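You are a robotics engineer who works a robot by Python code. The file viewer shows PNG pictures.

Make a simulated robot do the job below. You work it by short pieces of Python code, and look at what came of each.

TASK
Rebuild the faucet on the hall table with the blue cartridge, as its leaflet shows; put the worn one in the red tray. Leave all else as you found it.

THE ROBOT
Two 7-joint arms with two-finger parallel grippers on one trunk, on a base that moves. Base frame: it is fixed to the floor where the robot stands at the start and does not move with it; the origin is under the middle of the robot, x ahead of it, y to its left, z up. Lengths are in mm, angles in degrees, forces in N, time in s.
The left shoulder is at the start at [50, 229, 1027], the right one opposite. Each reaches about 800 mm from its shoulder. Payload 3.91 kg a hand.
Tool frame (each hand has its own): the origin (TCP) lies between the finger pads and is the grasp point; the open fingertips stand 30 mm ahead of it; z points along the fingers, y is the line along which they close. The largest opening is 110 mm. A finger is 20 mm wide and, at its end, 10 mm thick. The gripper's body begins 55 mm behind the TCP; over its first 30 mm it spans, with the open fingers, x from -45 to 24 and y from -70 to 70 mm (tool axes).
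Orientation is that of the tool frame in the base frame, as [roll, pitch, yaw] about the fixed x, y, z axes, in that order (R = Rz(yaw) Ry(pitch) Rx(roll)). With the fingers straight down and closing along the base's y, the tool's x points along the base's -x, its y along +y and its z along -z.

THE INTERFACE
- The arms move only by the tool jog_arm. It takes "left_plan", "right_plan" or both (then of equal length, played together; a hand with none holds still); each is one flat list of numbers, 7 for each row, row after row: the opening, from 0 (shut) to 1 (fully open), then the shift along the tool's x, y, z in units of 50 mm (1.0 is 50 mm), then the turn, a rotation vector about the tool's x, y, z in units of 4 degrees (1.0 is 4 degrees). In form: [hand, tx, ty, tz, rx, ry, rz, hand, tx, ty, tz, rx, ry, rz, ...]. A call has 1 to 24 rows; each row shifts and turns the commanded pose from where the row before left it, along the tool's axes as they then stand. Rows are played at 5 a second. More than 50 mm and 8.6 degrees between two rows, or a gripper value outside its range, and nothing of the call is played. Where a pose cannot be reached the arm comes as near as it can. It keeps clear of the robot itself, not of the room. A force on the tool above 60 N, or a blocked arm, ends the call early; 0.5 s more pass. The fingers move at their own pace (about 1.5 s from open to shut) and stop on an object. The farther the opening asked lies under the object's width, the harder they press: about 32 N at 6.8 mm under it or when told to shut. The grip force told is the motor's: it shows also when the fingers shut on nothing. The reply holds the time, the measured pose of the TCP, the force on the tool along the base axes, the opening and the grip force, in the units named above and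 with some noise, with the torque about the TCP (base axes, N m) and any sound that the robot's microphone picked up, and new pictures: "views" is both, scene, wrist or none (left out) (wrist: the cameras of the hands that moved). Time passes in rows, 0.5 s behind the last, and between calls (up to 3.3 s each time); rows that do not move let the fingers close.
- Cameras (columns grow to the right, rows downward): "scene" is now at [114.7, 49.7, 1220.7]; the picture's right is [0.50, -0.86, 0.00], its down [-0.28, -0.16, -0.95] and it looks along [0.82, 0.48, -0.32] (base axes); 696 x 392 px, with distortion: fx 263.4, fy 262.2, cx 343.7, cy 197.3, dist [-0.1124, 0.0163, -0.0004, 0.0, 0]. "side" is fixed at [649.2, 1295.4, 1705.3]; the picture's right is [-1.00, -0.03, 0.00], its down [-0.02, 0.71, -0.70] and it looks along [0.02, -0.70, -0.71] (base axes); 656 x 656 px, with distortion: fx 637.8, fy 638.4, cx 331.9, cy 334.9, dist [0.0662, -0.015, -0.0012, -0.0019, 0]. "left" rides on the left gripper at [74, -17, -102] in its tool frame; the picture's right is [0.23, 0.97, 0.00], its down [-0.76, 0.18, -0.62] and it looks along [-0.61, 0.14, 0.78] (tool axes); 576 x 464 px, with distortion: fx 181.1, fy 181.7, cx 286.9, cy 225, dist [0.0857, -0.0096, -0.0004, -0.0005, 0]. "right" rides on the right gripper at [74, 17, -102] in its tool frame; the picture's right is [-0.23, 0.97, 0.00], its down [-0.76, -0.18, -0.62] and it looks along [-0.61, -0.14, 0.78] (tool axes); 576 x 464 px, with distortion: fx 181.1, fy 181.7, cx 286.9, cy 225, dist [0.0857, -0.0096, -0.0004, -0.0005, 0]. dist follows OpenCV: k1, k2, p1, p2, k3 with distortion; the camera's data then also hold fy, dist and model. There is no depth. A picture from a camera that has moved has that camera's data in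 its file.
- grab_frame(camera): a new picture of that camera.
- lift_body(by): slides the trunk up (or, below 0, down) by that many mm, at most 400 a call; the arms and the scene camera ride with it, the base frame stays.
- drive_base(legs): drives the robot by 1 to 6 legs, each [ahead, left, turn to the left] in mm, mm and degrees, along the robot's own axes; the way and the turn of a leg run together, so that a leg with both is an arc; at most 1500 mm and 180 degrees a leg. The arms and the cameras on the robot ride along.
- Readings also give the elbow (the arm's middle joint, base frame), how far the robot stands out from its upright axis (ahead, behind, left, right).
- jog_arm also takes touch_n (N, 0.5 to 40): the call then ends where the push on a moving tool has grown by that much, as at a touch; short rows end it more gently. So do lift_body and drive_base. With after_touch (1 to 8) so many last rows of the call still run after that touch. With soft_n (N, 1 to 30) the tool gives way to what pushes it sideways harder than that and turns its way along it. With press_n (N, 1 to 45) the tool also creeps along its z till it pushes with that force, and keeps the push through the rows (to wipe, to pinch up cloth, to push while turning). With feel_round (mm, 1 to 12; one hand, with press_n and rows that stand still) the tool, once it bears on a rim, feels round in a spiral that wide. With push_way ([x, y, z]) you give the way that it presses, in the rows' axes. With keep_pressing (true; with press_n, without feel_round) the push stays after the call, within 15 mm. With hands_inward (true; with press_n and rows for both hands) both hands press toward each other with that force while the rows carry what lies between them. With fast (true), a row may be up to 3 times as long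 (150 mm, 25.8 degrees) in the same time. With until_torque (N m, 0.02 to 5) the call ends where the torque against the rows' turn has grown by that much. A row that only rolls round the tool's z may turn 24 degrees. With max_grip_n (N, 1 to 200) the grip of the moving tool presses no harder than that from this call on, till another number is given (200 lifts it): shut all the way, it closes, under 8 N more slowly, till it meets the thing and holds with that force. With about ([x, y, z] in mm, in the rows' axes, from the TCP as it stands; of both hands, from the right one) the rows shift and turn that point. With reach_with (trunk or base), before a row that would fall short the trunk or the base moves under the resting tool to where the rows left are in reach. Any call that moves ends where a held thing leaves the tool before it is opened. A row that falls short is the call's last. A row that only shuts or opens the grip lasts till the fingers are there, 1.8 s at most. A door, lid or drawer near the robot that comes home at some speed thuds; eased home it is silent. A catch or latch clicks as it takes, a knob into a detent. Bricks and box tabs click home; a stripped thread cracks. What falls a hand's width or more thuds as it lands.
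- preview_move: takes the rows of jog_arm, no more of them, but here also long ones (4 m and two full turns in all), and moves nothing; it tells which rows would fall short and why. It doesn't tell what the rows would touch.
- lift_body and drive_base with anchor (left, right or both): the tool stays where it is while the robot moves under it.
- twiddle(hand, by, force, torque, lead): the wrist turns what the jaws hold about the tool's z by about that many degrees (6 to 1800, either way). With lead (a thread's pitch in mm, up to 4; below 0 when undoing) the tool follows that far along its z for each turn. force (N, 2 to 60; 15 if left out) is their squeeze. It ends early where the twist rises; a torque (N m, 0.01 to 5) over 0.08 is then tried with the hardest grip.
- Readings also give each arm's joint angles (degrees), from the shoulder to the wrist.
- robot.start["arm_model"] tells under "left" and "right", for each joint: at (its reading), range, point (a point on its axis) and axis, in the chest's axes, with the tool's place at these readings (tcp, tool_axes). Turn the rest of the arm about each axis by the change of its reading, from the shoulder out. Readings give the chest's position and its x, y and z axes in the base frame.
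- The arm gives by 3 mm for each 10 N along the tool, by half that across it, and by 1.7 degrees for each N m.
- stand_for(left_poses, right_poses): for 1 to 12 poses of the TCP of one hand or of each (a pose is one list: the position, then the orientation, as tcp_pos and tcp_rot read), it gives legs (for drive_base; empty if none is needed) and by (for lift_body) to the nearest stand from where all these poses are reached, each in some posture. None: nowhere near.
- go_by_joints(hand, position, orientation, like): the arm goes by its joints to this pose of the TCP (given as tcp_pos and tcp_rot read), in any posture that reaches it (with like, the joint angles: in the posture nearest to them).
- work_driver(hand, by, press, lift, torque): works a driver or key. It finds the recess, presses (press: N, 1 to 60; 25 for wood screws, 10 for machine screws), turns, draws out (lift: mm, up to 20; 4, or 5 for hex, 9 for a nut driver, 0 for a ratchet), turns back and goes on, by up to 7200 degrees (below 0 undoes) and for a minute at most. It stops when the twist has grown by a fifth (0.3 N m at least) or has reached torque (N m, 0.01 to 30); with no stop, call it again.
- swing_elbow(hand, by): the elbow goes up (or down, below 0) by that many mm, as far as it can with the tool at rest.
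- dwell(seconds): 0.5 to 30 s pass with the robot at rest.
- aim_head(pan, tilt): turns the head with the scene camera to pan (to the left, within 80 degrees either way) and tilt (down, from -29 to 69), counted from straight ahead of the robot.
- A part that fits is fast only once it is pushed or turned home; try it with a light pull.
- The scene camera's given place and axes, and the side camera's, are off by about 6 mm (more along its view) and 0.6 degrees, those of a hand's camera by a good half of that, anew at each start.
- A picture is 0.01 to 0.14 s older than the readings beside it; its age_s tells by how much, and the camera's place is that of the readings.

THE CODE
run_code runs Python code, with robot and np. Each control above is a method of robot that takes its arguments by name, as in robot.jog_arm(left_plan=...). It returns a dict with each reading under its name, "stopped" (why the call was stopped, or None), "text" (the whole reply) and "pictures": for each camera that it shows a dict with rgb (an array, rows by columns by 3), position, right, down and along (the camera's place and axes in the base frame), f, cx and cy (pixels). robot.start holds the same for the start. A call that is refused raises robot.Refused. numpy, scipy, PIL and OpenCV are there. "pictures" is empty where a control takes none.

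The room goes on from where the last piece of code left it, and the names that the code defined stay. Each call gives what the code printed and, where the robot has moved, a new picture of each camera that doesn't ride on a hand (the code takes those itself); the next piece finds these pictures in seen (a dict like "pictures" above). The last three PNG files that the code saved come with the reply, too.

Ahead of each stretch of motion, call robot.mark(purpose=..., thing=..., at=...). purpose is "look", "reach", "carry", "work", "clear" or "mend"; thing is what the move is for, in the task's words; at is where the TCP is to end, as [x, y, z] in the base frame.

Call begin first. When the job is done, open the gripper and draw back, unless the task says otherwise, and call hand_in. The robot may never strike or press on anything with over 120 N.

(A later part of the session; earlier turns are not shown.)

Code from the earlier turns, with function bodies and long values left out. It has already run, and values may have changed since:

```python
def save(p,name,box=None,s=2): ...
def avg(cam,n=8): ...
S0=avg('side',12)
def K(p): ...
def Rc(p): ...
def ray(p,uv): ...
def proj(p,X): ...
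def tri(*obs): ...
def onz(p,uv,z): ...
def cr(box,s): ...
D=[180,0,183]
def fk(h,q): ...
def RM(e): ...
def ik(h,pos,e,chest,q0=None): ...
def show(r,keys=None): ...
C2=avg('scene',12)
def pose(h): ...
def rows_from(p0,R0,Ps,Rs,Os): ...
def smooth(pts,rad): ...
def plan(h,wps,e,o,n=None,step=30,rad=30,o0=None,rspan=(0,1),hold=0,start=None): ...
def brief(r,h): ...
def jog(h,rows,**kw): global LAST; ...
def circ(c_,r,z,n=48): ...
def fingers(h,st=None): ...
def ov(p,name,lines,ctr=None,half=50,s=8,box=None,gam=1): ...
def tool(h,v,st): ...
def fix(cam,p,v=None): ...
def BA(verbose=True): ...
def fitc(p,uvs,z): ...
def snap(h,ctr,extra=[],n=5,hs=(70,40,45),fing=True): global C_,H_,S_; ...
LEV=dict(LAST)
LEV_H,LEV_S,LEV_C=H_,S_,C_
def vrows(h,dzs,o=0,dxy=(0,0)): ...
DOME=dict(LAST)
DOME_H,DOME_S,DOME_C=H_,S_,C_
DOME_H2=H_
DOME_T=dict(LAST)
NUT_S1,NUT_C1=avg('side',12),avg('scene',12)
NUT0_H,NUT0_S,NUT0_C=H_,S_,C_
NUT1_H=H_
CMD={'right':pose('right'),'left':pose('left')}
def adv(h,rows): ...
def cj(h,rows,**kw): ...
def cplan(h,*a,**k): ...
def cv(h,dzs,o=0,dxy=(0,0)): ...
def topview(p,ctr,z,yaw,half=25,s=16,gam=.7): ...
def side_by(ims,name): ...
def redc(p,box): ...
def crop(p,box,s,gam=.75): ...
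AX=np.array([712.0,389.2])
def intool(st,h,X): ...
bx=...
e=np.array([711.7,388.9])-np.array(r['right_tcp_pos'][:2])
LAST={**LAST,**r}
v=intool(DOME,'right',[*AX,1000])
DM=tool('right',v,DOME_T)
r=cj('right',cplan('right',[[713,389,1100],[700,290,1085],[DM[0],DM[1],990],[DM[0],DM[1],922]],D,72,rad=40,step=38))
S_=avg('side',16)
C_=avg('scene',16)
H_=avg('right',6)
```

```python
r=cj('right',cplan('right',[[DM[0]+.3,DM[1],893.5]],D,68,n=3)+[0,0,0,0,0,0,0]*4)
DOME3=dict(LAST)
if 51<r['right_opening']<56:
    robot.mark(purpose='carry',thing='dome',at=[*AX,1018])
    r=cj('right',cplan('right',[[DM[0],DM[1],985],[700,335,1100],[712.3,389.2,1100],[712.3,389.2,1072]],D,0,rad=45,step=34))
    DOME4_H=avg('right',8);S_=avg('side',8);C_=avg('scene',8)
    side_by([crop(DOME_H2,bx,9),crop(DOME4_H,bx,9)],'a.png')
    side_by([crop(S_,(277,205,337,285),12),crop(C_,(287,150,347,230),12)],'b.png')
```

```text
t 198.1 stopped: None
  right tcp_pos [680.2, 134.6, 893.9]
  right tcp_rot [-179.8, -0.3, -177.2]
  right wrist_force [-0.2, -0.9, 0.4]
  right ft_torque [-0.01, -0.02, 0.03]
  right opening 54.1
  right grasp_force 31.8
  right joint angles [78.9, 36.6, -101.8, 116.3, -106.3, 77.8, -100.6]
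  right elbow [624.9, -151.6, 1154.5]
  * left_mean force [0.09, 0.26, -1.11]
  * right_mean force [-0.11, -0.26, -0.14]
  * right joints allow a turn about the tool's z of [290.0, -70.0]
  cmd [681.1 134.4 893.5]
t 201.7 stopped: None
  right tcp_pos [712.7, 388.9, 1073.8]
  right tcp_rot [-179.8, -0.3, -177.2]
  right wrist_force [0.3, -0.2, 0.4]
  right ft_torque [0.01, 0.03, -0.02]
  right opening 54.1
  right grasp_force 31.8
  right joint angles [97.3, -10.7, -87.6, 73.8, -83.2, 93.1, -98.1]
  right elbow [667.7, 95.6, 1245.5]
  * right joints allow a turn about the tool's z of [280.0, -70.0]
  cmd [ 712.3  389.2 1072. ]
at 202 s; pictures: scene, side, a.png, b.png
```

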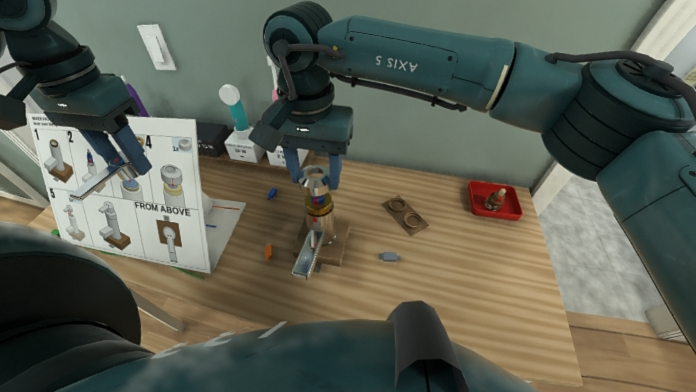

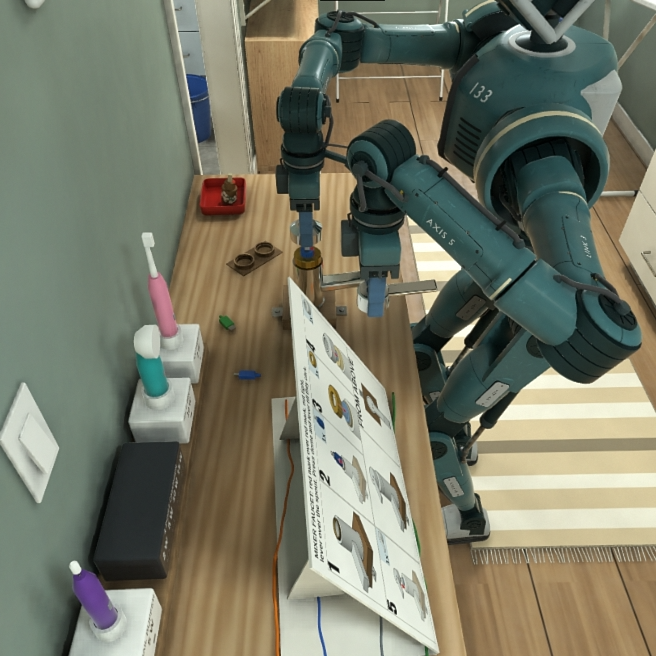

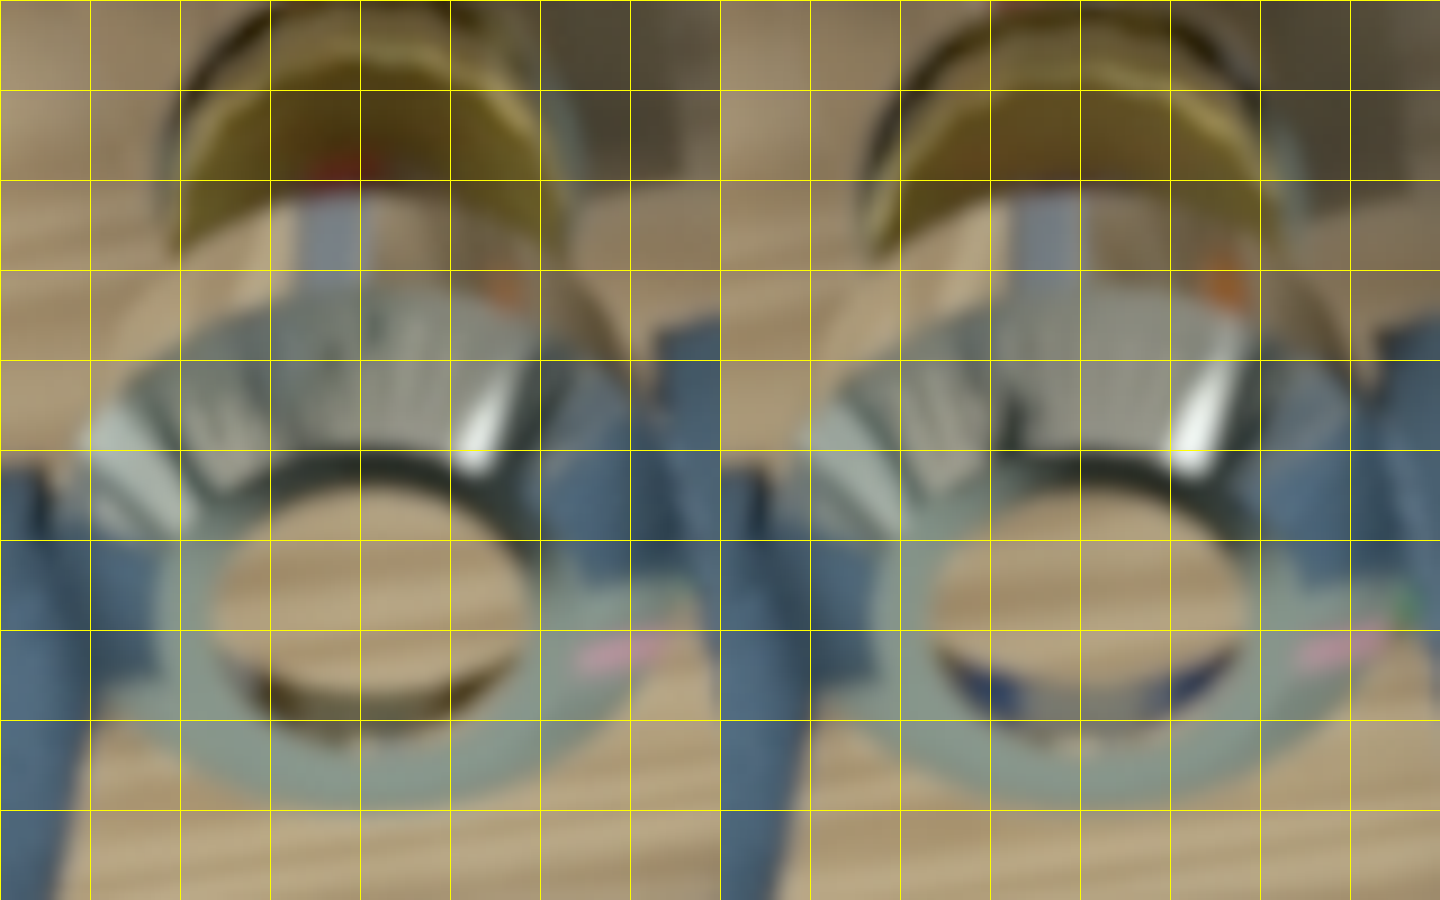

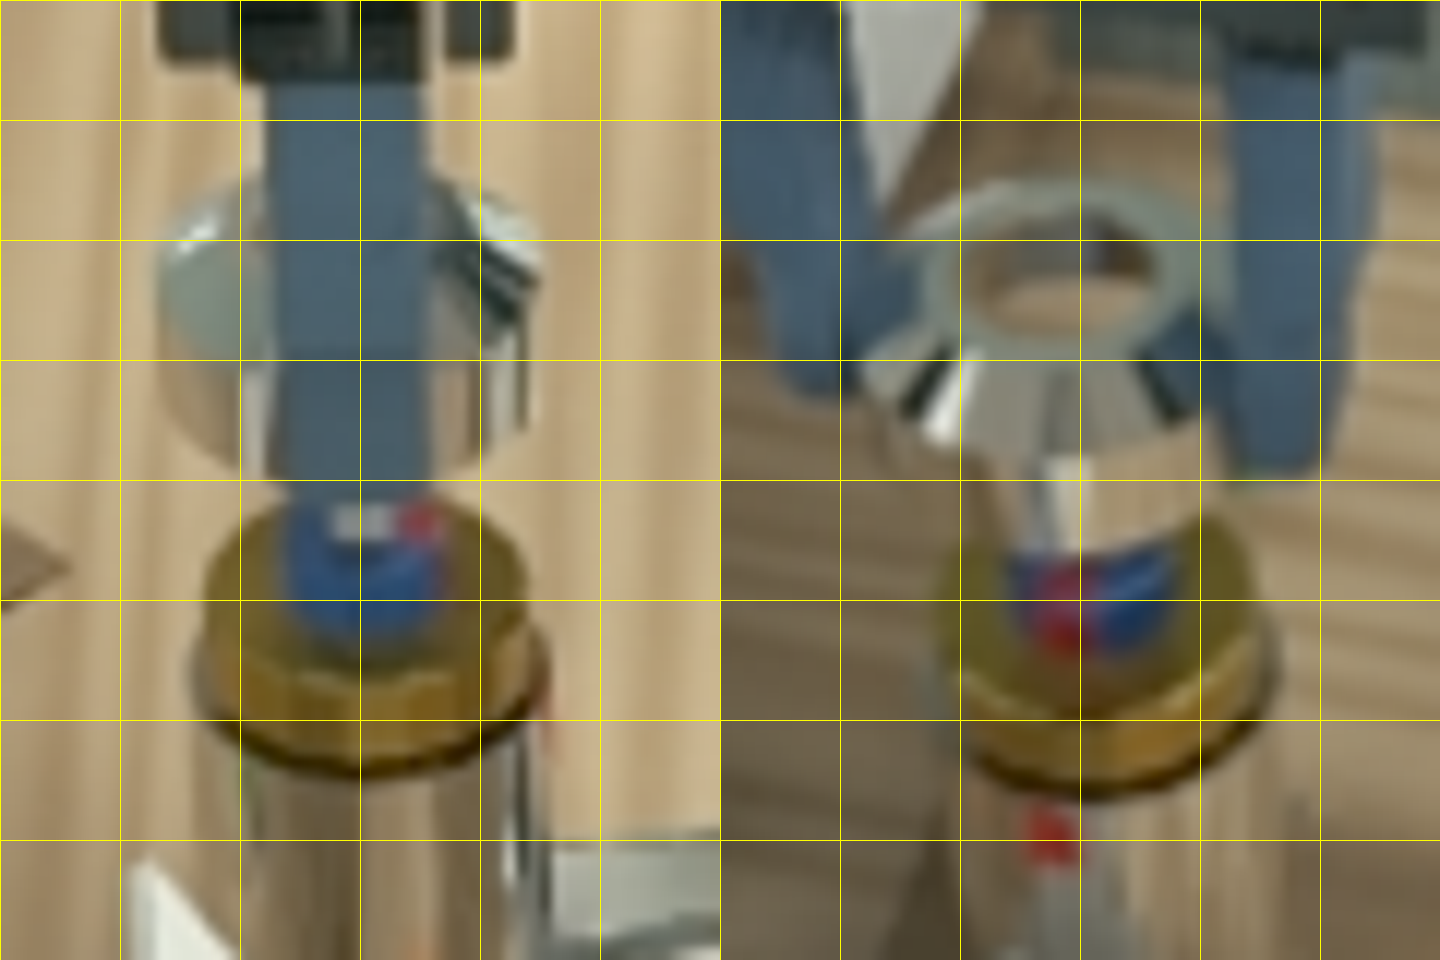

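```python
r=cj('right',cv('right',[-8,-11,-8,-4],dxy=(-.5,0.1)))
e=np.array([711.7,389.2])-np.array(r['right_tcp_pos'][:2]);print(e)
r=cj('right',cv('right',[-1.5,-1.5],dxy=0.7*e)+cv('right',[-2]*13),touch_n=6)
H_=avg('right',8);S_=avg('side',8);C_=avg('scene',8)
side_by([crop(DOME_H,bx,9),crop(H_,bx,9)],'a.png')
```

```text
t 202.8 stopped: None
  right tcp_pos [712.1, 390.1, 1042.1]
  right tcp_rot [-179.8, -0.4, -177.2]
  right wrist_force [0.4, 0.5, -0.1]
  right ft_torque [0.0, 0.03, 0.01]
  right opening 54.1
  right grasp_force 32.3
  right joint angles [94.5, -10.5, -90.1, 74.9, -85.3, 90.4, -97.6]
  right elbow [667.9, 94.9, 1228.5]
  * right joints allow a turn about the tool's z of [270.0, -70.0]
  cmd [ 711.8  389.3 1041. ]
[-0.4 -0.9]
t 206.4 stopped: stopped in row 15 (right hand): the force on the tool changed by as much as was asked; the commanded pose now lies on the row's line, as far along as the tool got
  right tcp_pos [710.5, 389.4, 1019.1]
  right tcp_rot [-179.8, -0.3, -177.2]
  right wrist_force [0.3, 0.5, 0.2]
  right ft_torque [-0.02, -0.02, 0.0]
  right opening 54.1
  right grasp_force 32.3
  right joint angles [92.4, -10.3, -92.0, 75.4, -86.9, 88.3, -97.3]
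  right elbow [673.3, 91.6, 1217.8]
  * right joints allow a turn about the tool's z of [270.0, -70.0]
  * heard snap
  * stopped in row 15 (right hand) the force on the tool changed by as much as was asked; the commanded pose now lies on the row's line, as far along as the tool got
  cmd [ 710.5  389.4 1019.1]
at 206 s; pictures: scene, side, a.png
```

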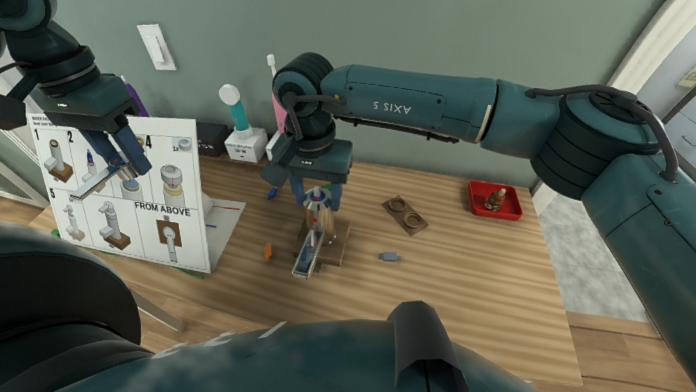

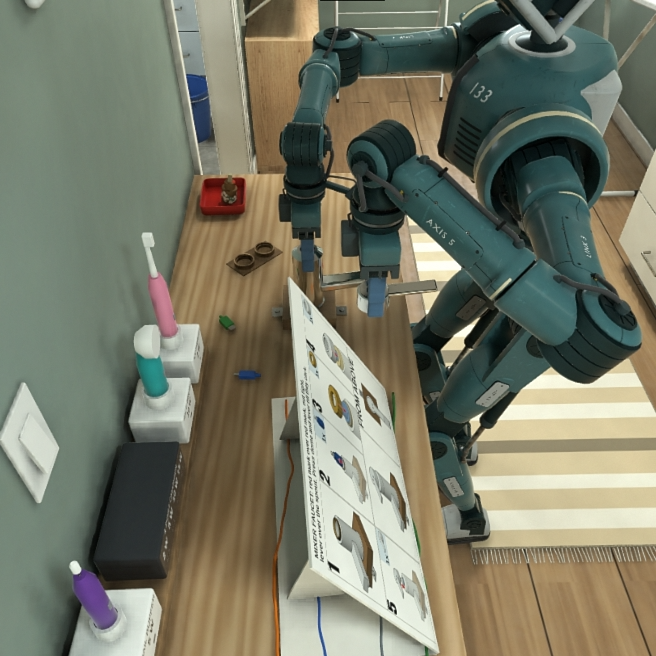

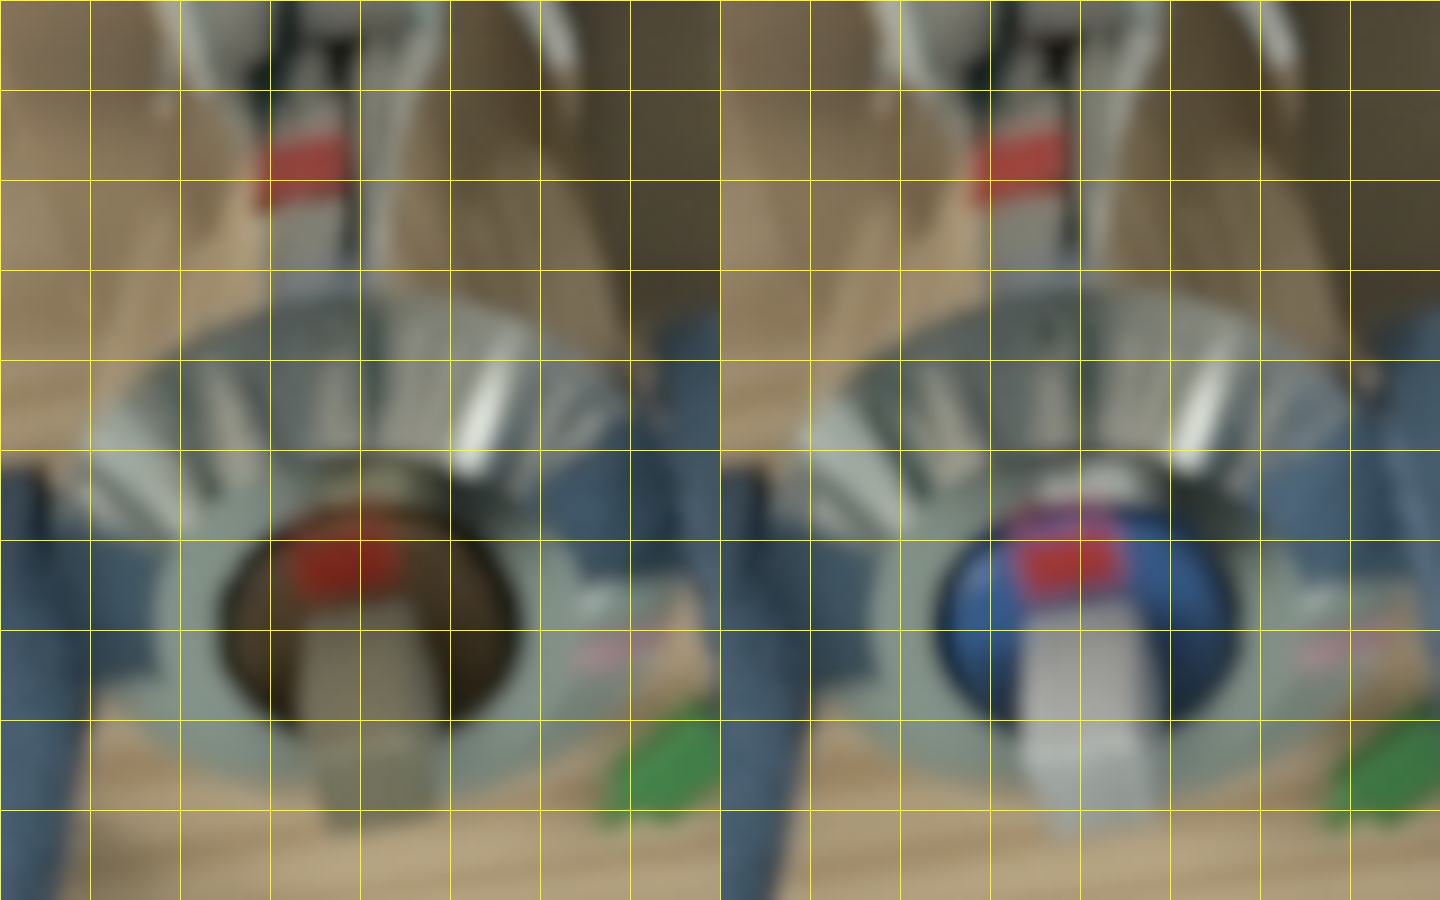

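```python
robot.mark(purpose='work',thing='dome',at=[711,389.3,1018.5])
r=cj('right',cv('right',[-1.5,-1.5,-1,0,0]))
r=cj('right',cv('right',[2,2,1.2,0,0,0]))
```

```text
t 207.4 stopped: None
  right tcp_pos [710.4, 389.4, 1019.1]
  right tcp_rot [-179.8, -0.3, -177.2]
  right wrist_force [-0.3, 0.5, 8.6]
  right ft_torque [-0.05, 0.02, 0.01]
  right opening 54.1
  right grasp_force 32.4
  right joint angles [92.3, -10.4, -92.0, 75.3, -87.0, 88.3, -97.4]
  right elbow [673.3, 91.6, 1217.8]
  * left_mean force [-0.07, 0.4, -0.77]
  * right_mean force [0.12, -0.14, 9.04]
  * right joints allow a turn about the tool's z of [270.0, -70.0]
  cmd [ 710.5  389.4 1015.1]
t 208.7 stopped: None
  right tcp_pos [710.4, 389.3, 1019.1]
  right tcp_rot [-179.9, -0.3, -177.2]
  right wrist_force [1.7, 3.3, -2.2]
  right ft_torque [-0.02, -0.04, 0.04]
  right opening 54.1
  right grasp_force 31.5
  right joint angles [92.4, -10.2, -92.0, 75.7, -86.9, 88.3, -97.2]
  right elbow [670.9, 93.3, 1217.7]
  * left_mean force [-0.01, -0.11, -0.98]
  * right_mean force [1.26, 3.14, -1.96]
  * right joints allow a turn about the tool's z of [270.0, -70.0]
  cmd [ 710.5  389.4 1020.3]
at 209 s; pictures: scene, side
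```

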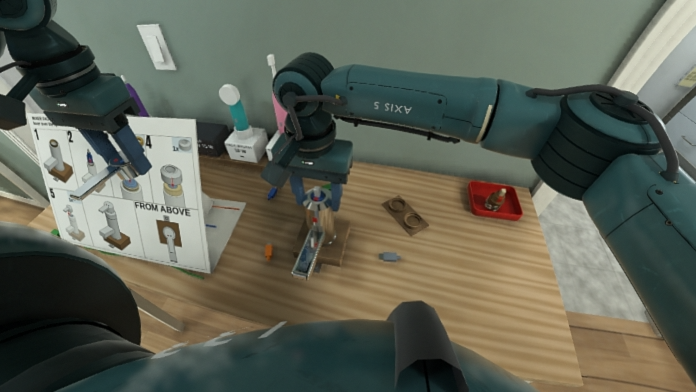

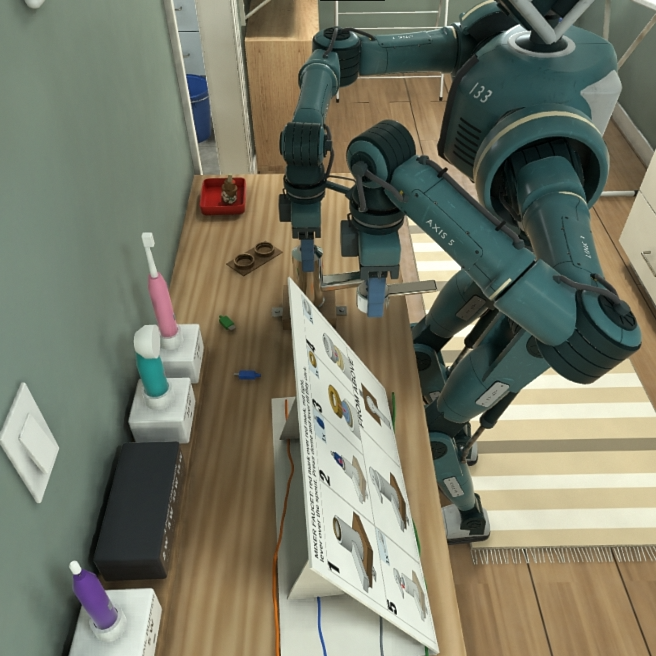

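```python
robot.mark(purpose='clear',thing='dome',at=[710.5,389.4,1075])
r=cj('right',[72/110,0,0,0,0,0,0]*2+cv('right',[6,13,18,18],76))
CMD['left']=(np.array([604,633.9,1141.]),RM(LEV['left_tcp_rot']))
pl=cplan('left',[[690,440,1125],[711.2,389.5,1115],[711.2,389.5,1074]],None,0,n=17,rad=35)
pr=cplan('right',[[700,330,1115],[650,110,1130]],None,80,n=11,rad=40,hold=6)
t=robot.preview_move(left_plan=pl,right_plan=pr)['text'];print(t)
if t.startswith('every row'):
    robot.mark(purpose='carry',thing='lever',at=[711.1,389.7,1046])
    r=robot.jog_arm(left_plan=pl,right_plan=pr);LAST={**LAST,**r};brief(r,'left');adv('left',pl);adv('right',pr)
    H_=avg('left',8);S_=avg('side',8);C_=avg('scene',8)
    side_by([crop(LEV_H,(246,110,326,240),8),crop(H_,(246,110,326,240),8)],'a.png')
    side_by([crop(LEV_S,(282,205,362,285),9),crop(S_,(282,205,362,285),9)],'b.png')
    side_by([crop(LEV_C,(287,150,347,230),12),crop(C_,(287,150,347,230),12)],'c.png')
```

```text
t 211.1 stopped: None
  right tcp_pos [711.4, 387.8, 1075.7]
  right tcp_rot [-179.9, -0.3, -177.2]
  right wrist_force [0.9, 0.2, 0.0]
  right ft_torque [-0.02, 0.02, 0.0]
  right opening 75.9
  right grasp_force 0.1
  right joint angles [97.6, -10.5, -87.4, 74.2, -83.0, 93.3, -97.9]
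  right elbow [666.8, 90.5, 1244.8]
  * right joints allow a turn about the tool's z of [280.0, -70.0]
  cmd [ 710.5  389.4 1075.3]
every row is in reach
t 214.9 stopped: None
  left tcp_pos [711.5, 389.6, 1073.0]
  left tcp_rot [179.7, -0.3, -176.8]
  left wrist_force [-0.6, -0.1, -1.5]
  left ft_torque [-0.02, 0.0, -0.04]
  left opening 44.3
  left grasp_force 31.7
  left joint angles [-49.0, 146.2, 52.2, 115.4, 117.3, -67.3, 67.8]
  left elbow [576.7, 635.7, 1371.8]
  * left joints allow a turn about the tool's z of [240.0, -100.0]
  * right joints allow a turn about the tool's z of [280.0, -70.0]
at 215 s; pictures: scene, side, a.png, b.png, c.png
```

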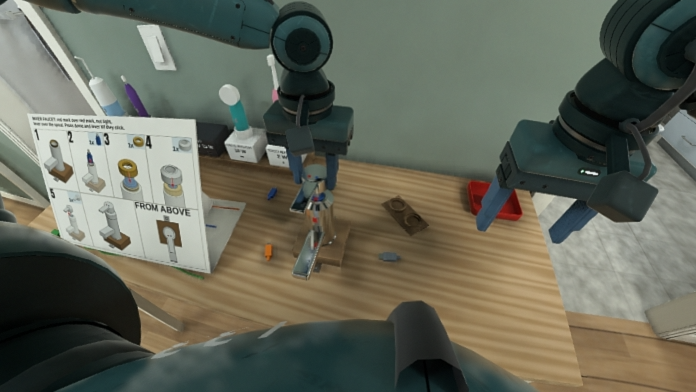

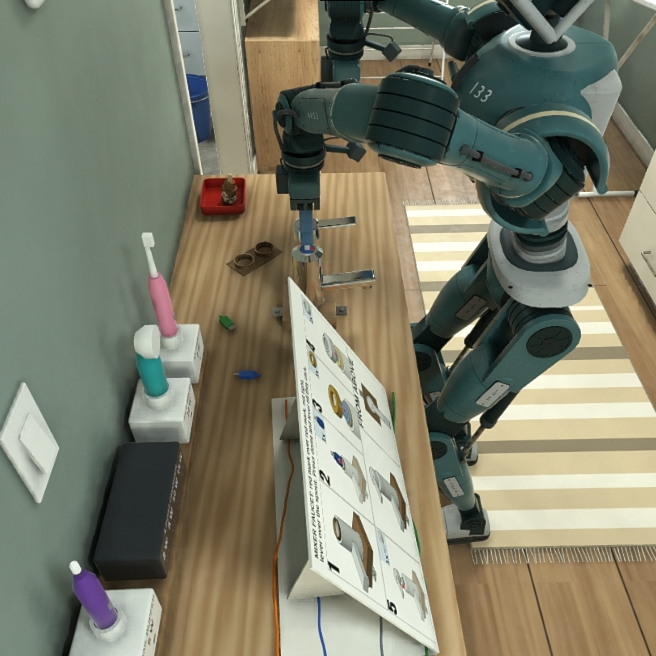

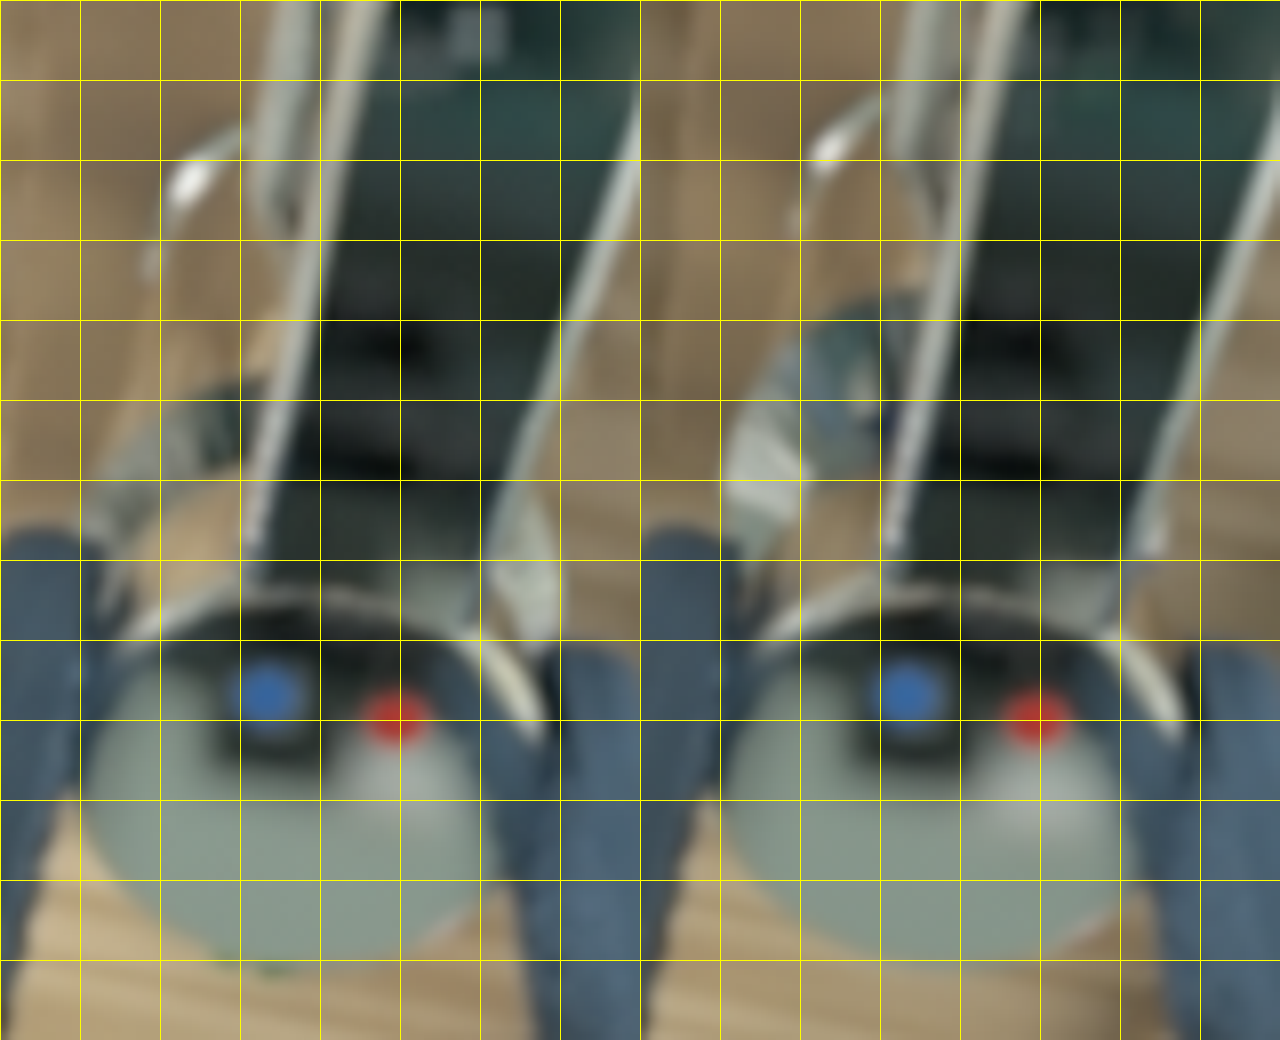

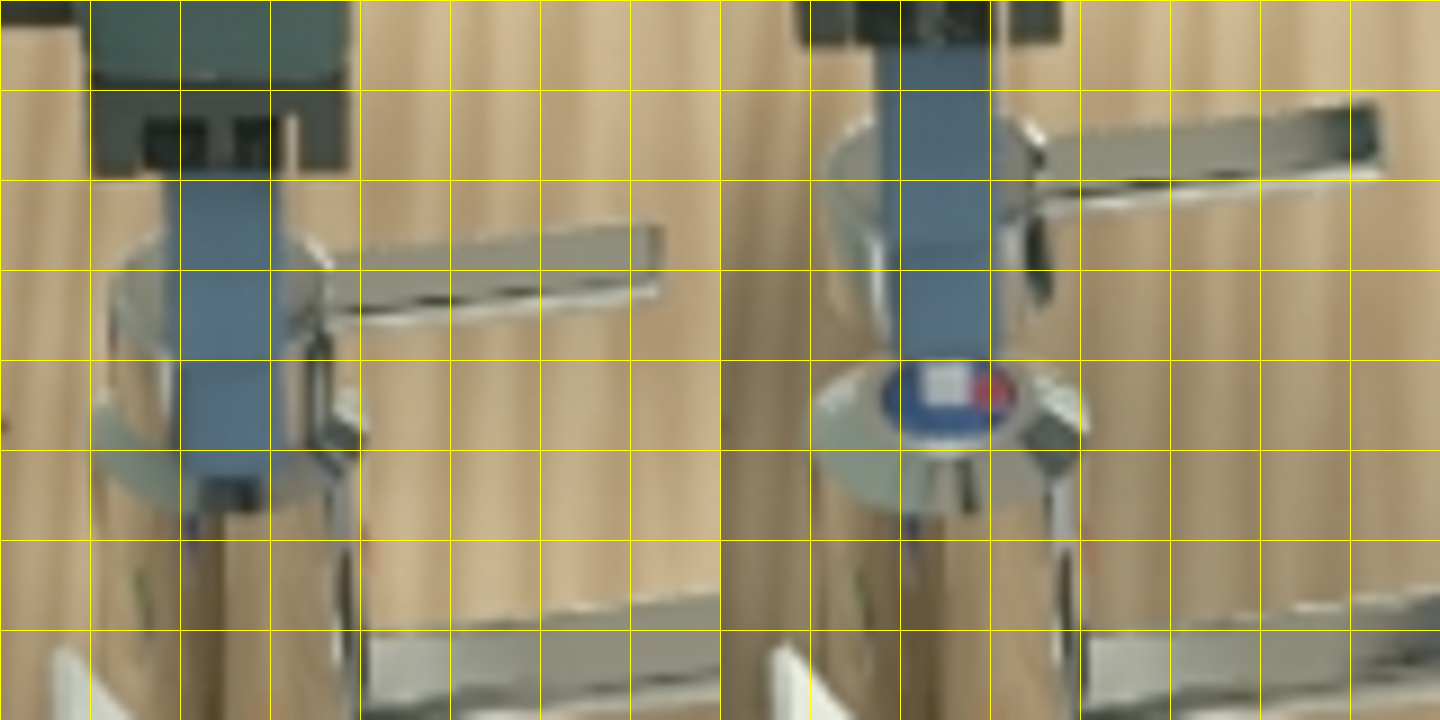

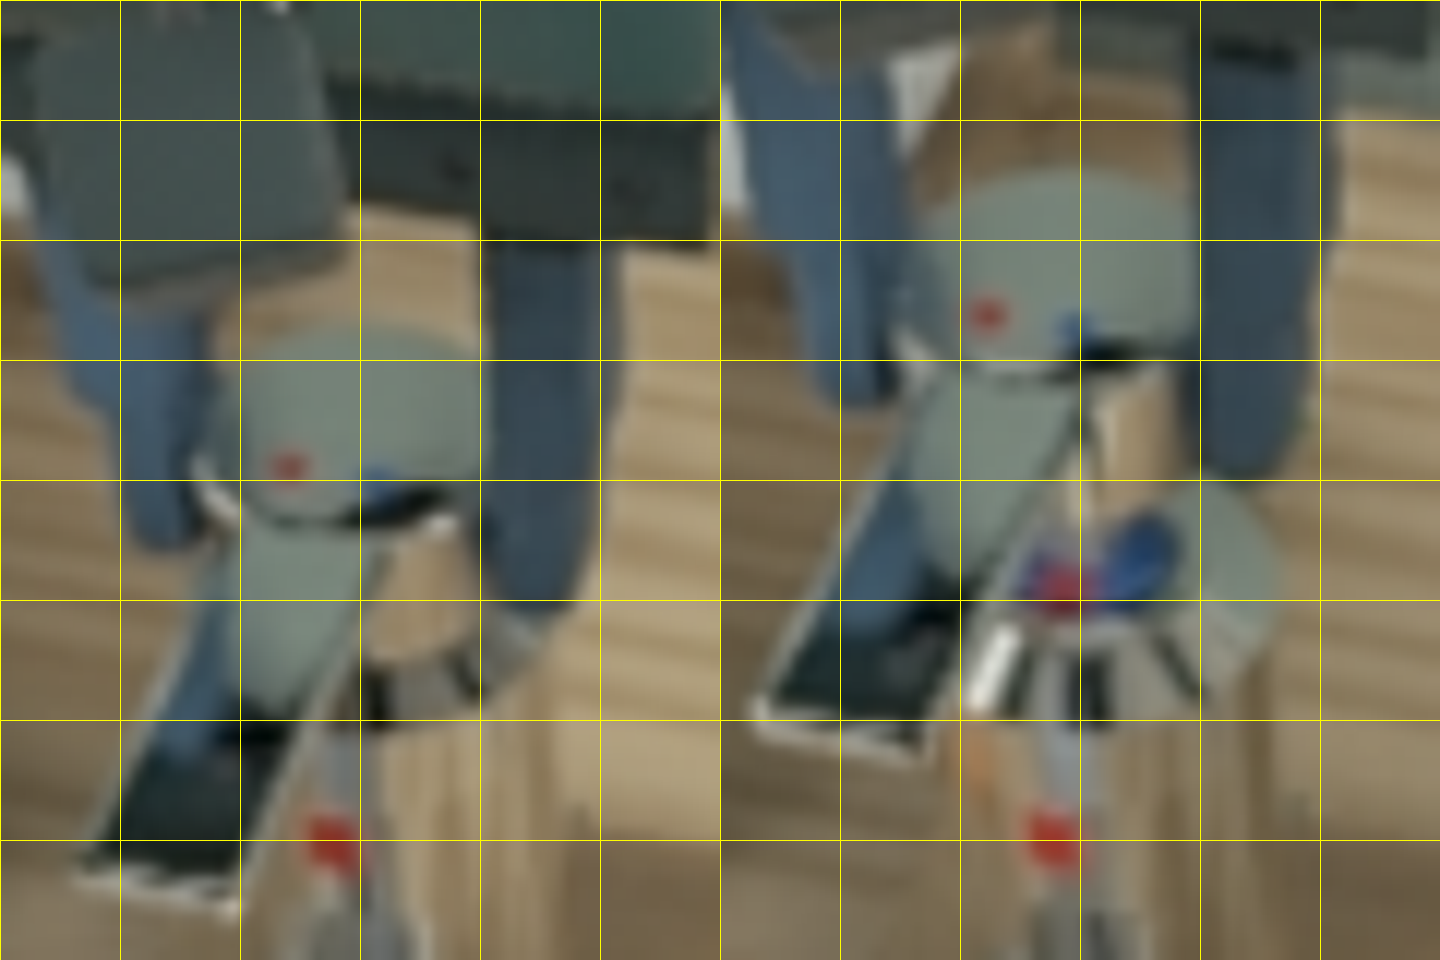

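```python
robot.mark(purpose='work',thing='lever',at=[711.1,389.7,1046])
r=cj('left',cv('left',[-2,-2,-1.5,-1.5,-1.5,-1.5]+[-2]*11),touch_n=10)
H_=avg('left',8);S_=avg('side',8);C_=avg('scene',8)
side_by([crop(LEV_H,(246,110,326,240),8),crop(H_,(246,110,326,240),8)],'a.png')
side_by([crop(LEV_S,(282,205,362,285),9),crop(S_,(282,205,362,285),9)],'b.png')
```

```text
t 219.0 stopped: stopped in row 17 (left hand): the force on the tool changed by as much as was asked; the commanded pose now lies on the row's line, as far along as the tool got
  left tcp_pos [710.7, 390.2, 1046.1]
  left tcp_rot [-180.0, -0.2, -176.9]
  left wrist_force [-0.7, 0.2, 0.2]
  left ft_torque [-0.1, -0.13, -0.01]
  left opening 44.3
  left grasp_force 31.6
  left joint angles [-52.0, 146.6, 50.9, 116.3, 113.6, -64.2, 69.6]
  left elbow [586.7, 630.0, 1361.4]
  * left joints allow a turn about the tool's z of [240.0, -100.0]
  * heard snap
  * stopped in row 17 (left hand) the force on the tool changed by as much as was asked; the commanded pose now lies on the row's line, as far along as the tool got
  cmd [ 710.7  390.2 1046.1]
at 219 s; pictures: scene, side, a.png, b.png
```

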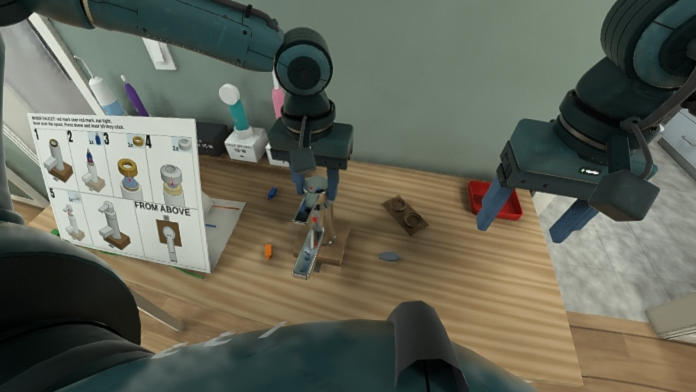

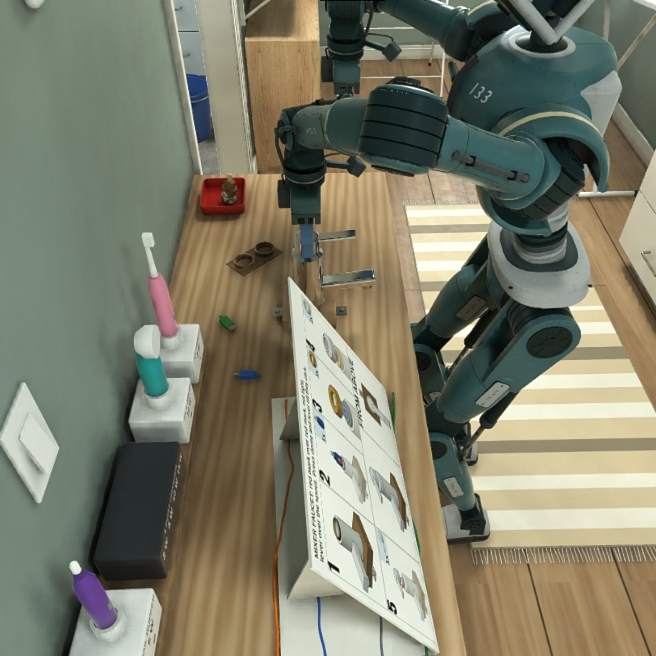

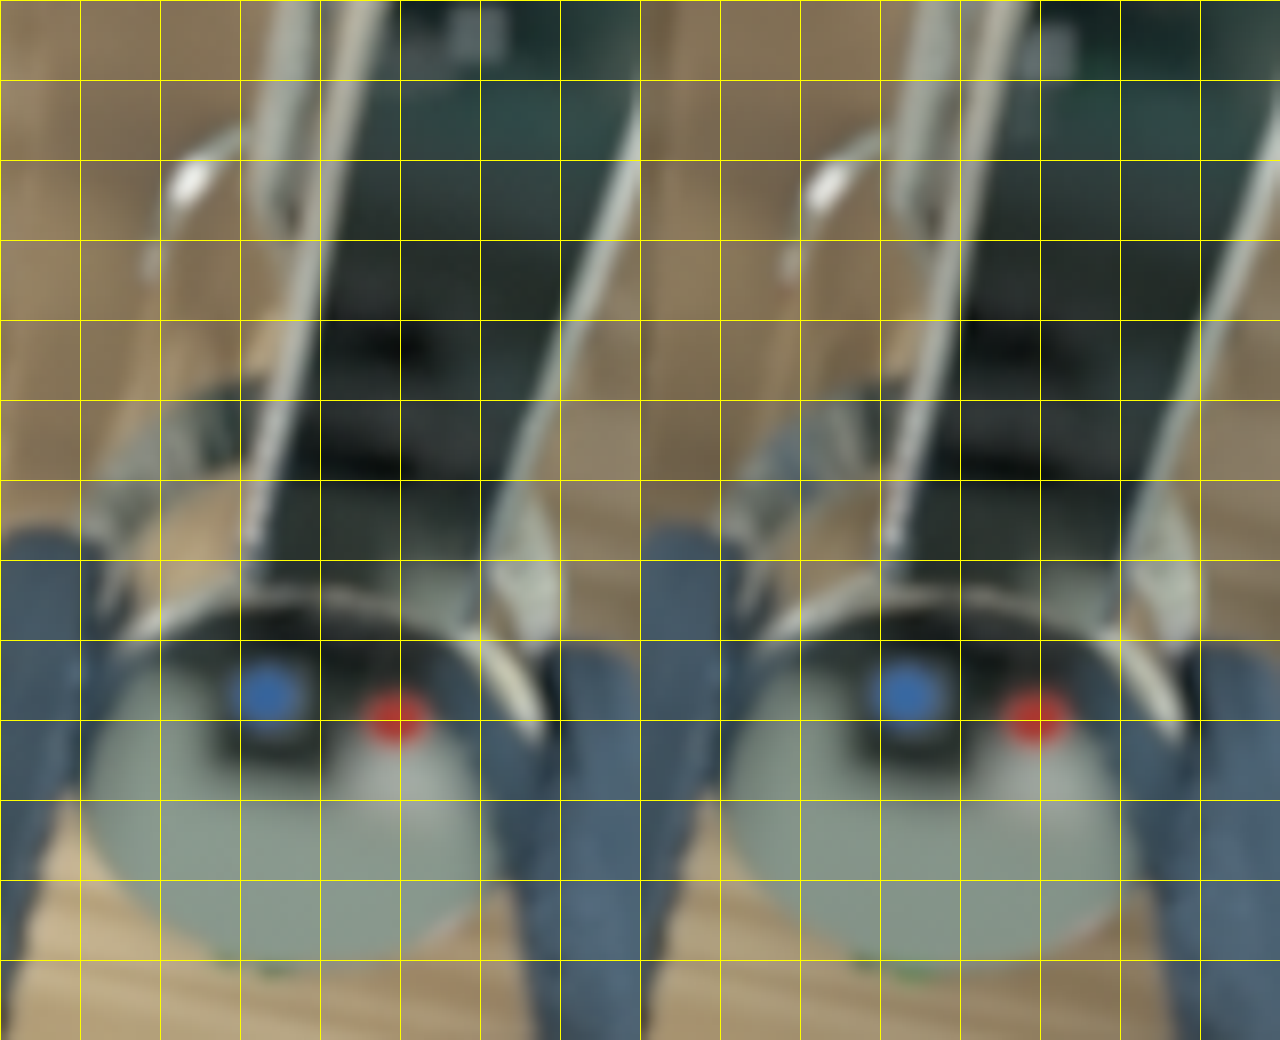

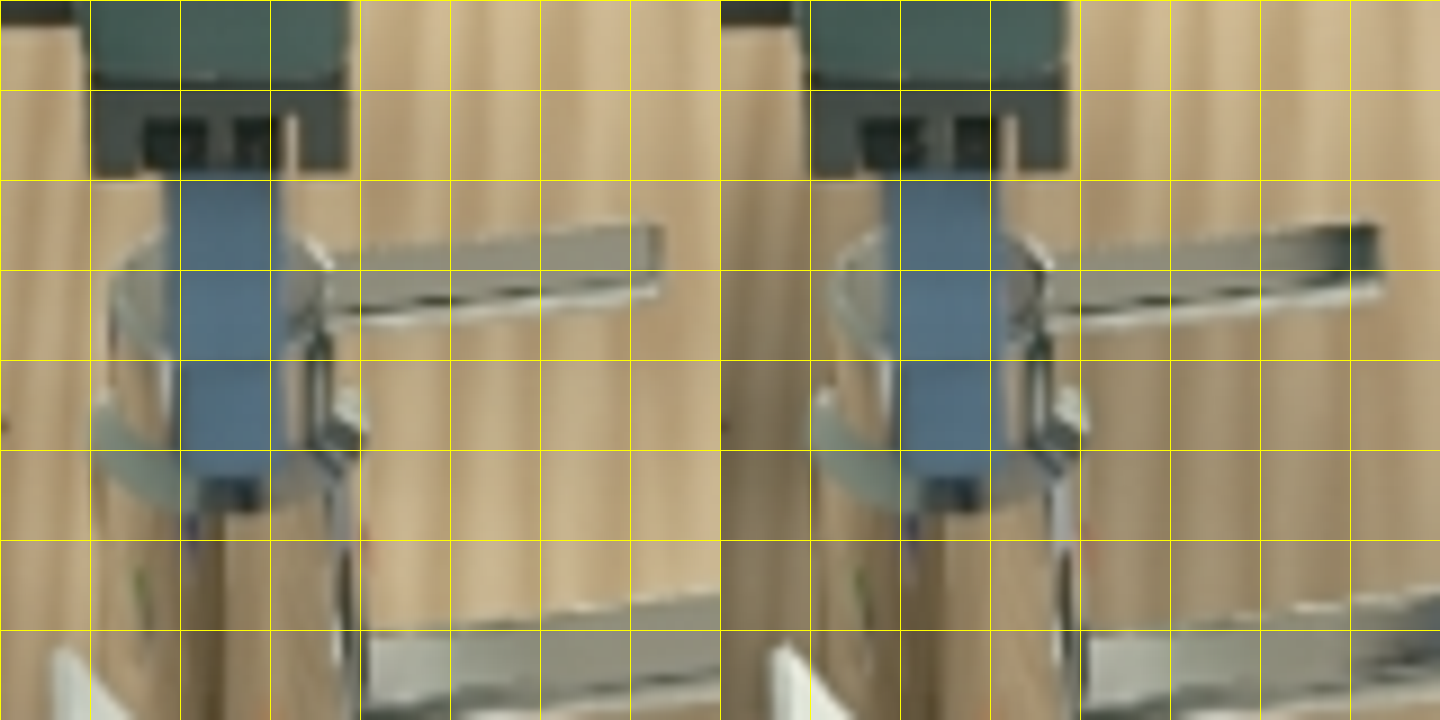

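```python
r=cj('left',cv('left',[1,.8,0,0,0]))
```

```text
t 220.1 stopped: None
  left tcp_pos [710.7, 390.2, 1046.1]
  left tcp_rot [-180.0, -0.2, -176.9]
  left wrist_force [0.9, -4.0, -5.2]
  left ft_torque [-0.12, -0.13, 0.01]
  left opening 44.3
  left grasp_force 31.9
  left joint angles [-51.9, 146.5, 50.9, 116.4, 113.6, -64.2, 69.7]
  left elbow [582.1, 635.2, 1357.9]
  * left_mean force [0.3, -3.2, -5.69]
  * right_mean force [-0.04, 0.07, -0.09]
  * left joints allow a turn about the tool's z of [240.0, -100.0]
  cmd [ 710.7  390.2 1047.9]
at 220 s; pictures: scene, side
```

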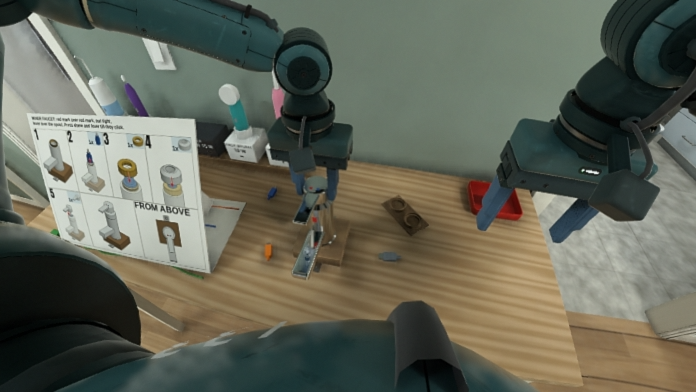

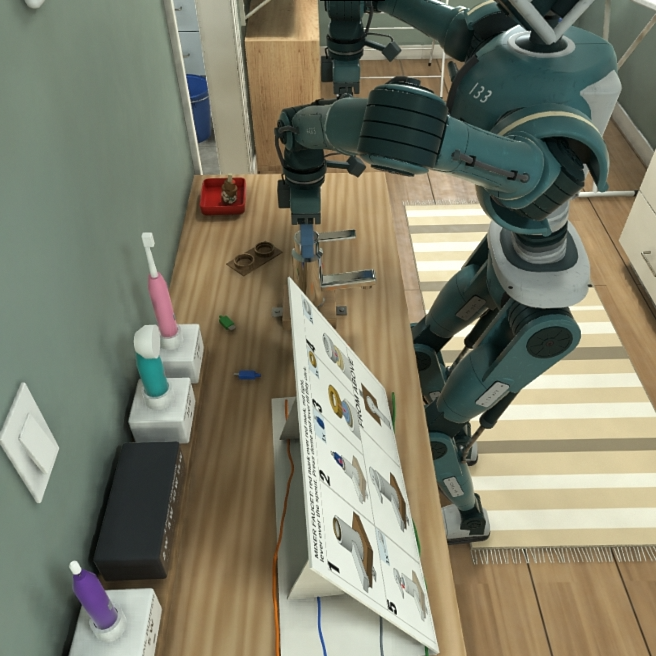

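```python
robot.mark(purpose='clear',thing='lever',at=[660,530,1200])
pl=[70/110,0,0,0,0,0,0]*2+cplan('left',[[710.7,390.2,1140],[660,530,1200]],None,90,rad=45,step=32)
t=robot.preview_move(left_plan=pl)['text'];print(t)
if t.startswith('every row'):
    r=cj('left',pl)
    S_=avg('side',10);C_=avg('scene',10)
    side_by([crop(S0,(190,165,400,395),4,1),crop(S_,(190,165,400,395),4,1)],'a.png')
    side_by([crop(C2,(250,160,530,300),3,1),crop(C_,(250,160,530,300),3,1)],'b.png')
```

```text
every row is in reach
t 224.0 stopped: None
  left tcp_pos [660.4, 529.0, 1200.2]
  left tcp_rot [179.8, -0.2, -176.7]
  left wrist_force [-0.3, 1.0, -0.2]
  left ft_torque [-0.02, -0.02, 0.03]
  left opening 90.0
  left grasp_force 0.0
  left joint angles [-27.0, 118.6, 53.2, 117.3, 123.1, -97.2, 51.7]
  left elbow [450.9, 737.9, 1342.4]
  * left joints allow a turn about the tool's z of [230.0, -140.0]
  cmd [ 660.  530. 1200.]
at 224 s; pictures: scene, side, a.png, b.png
```

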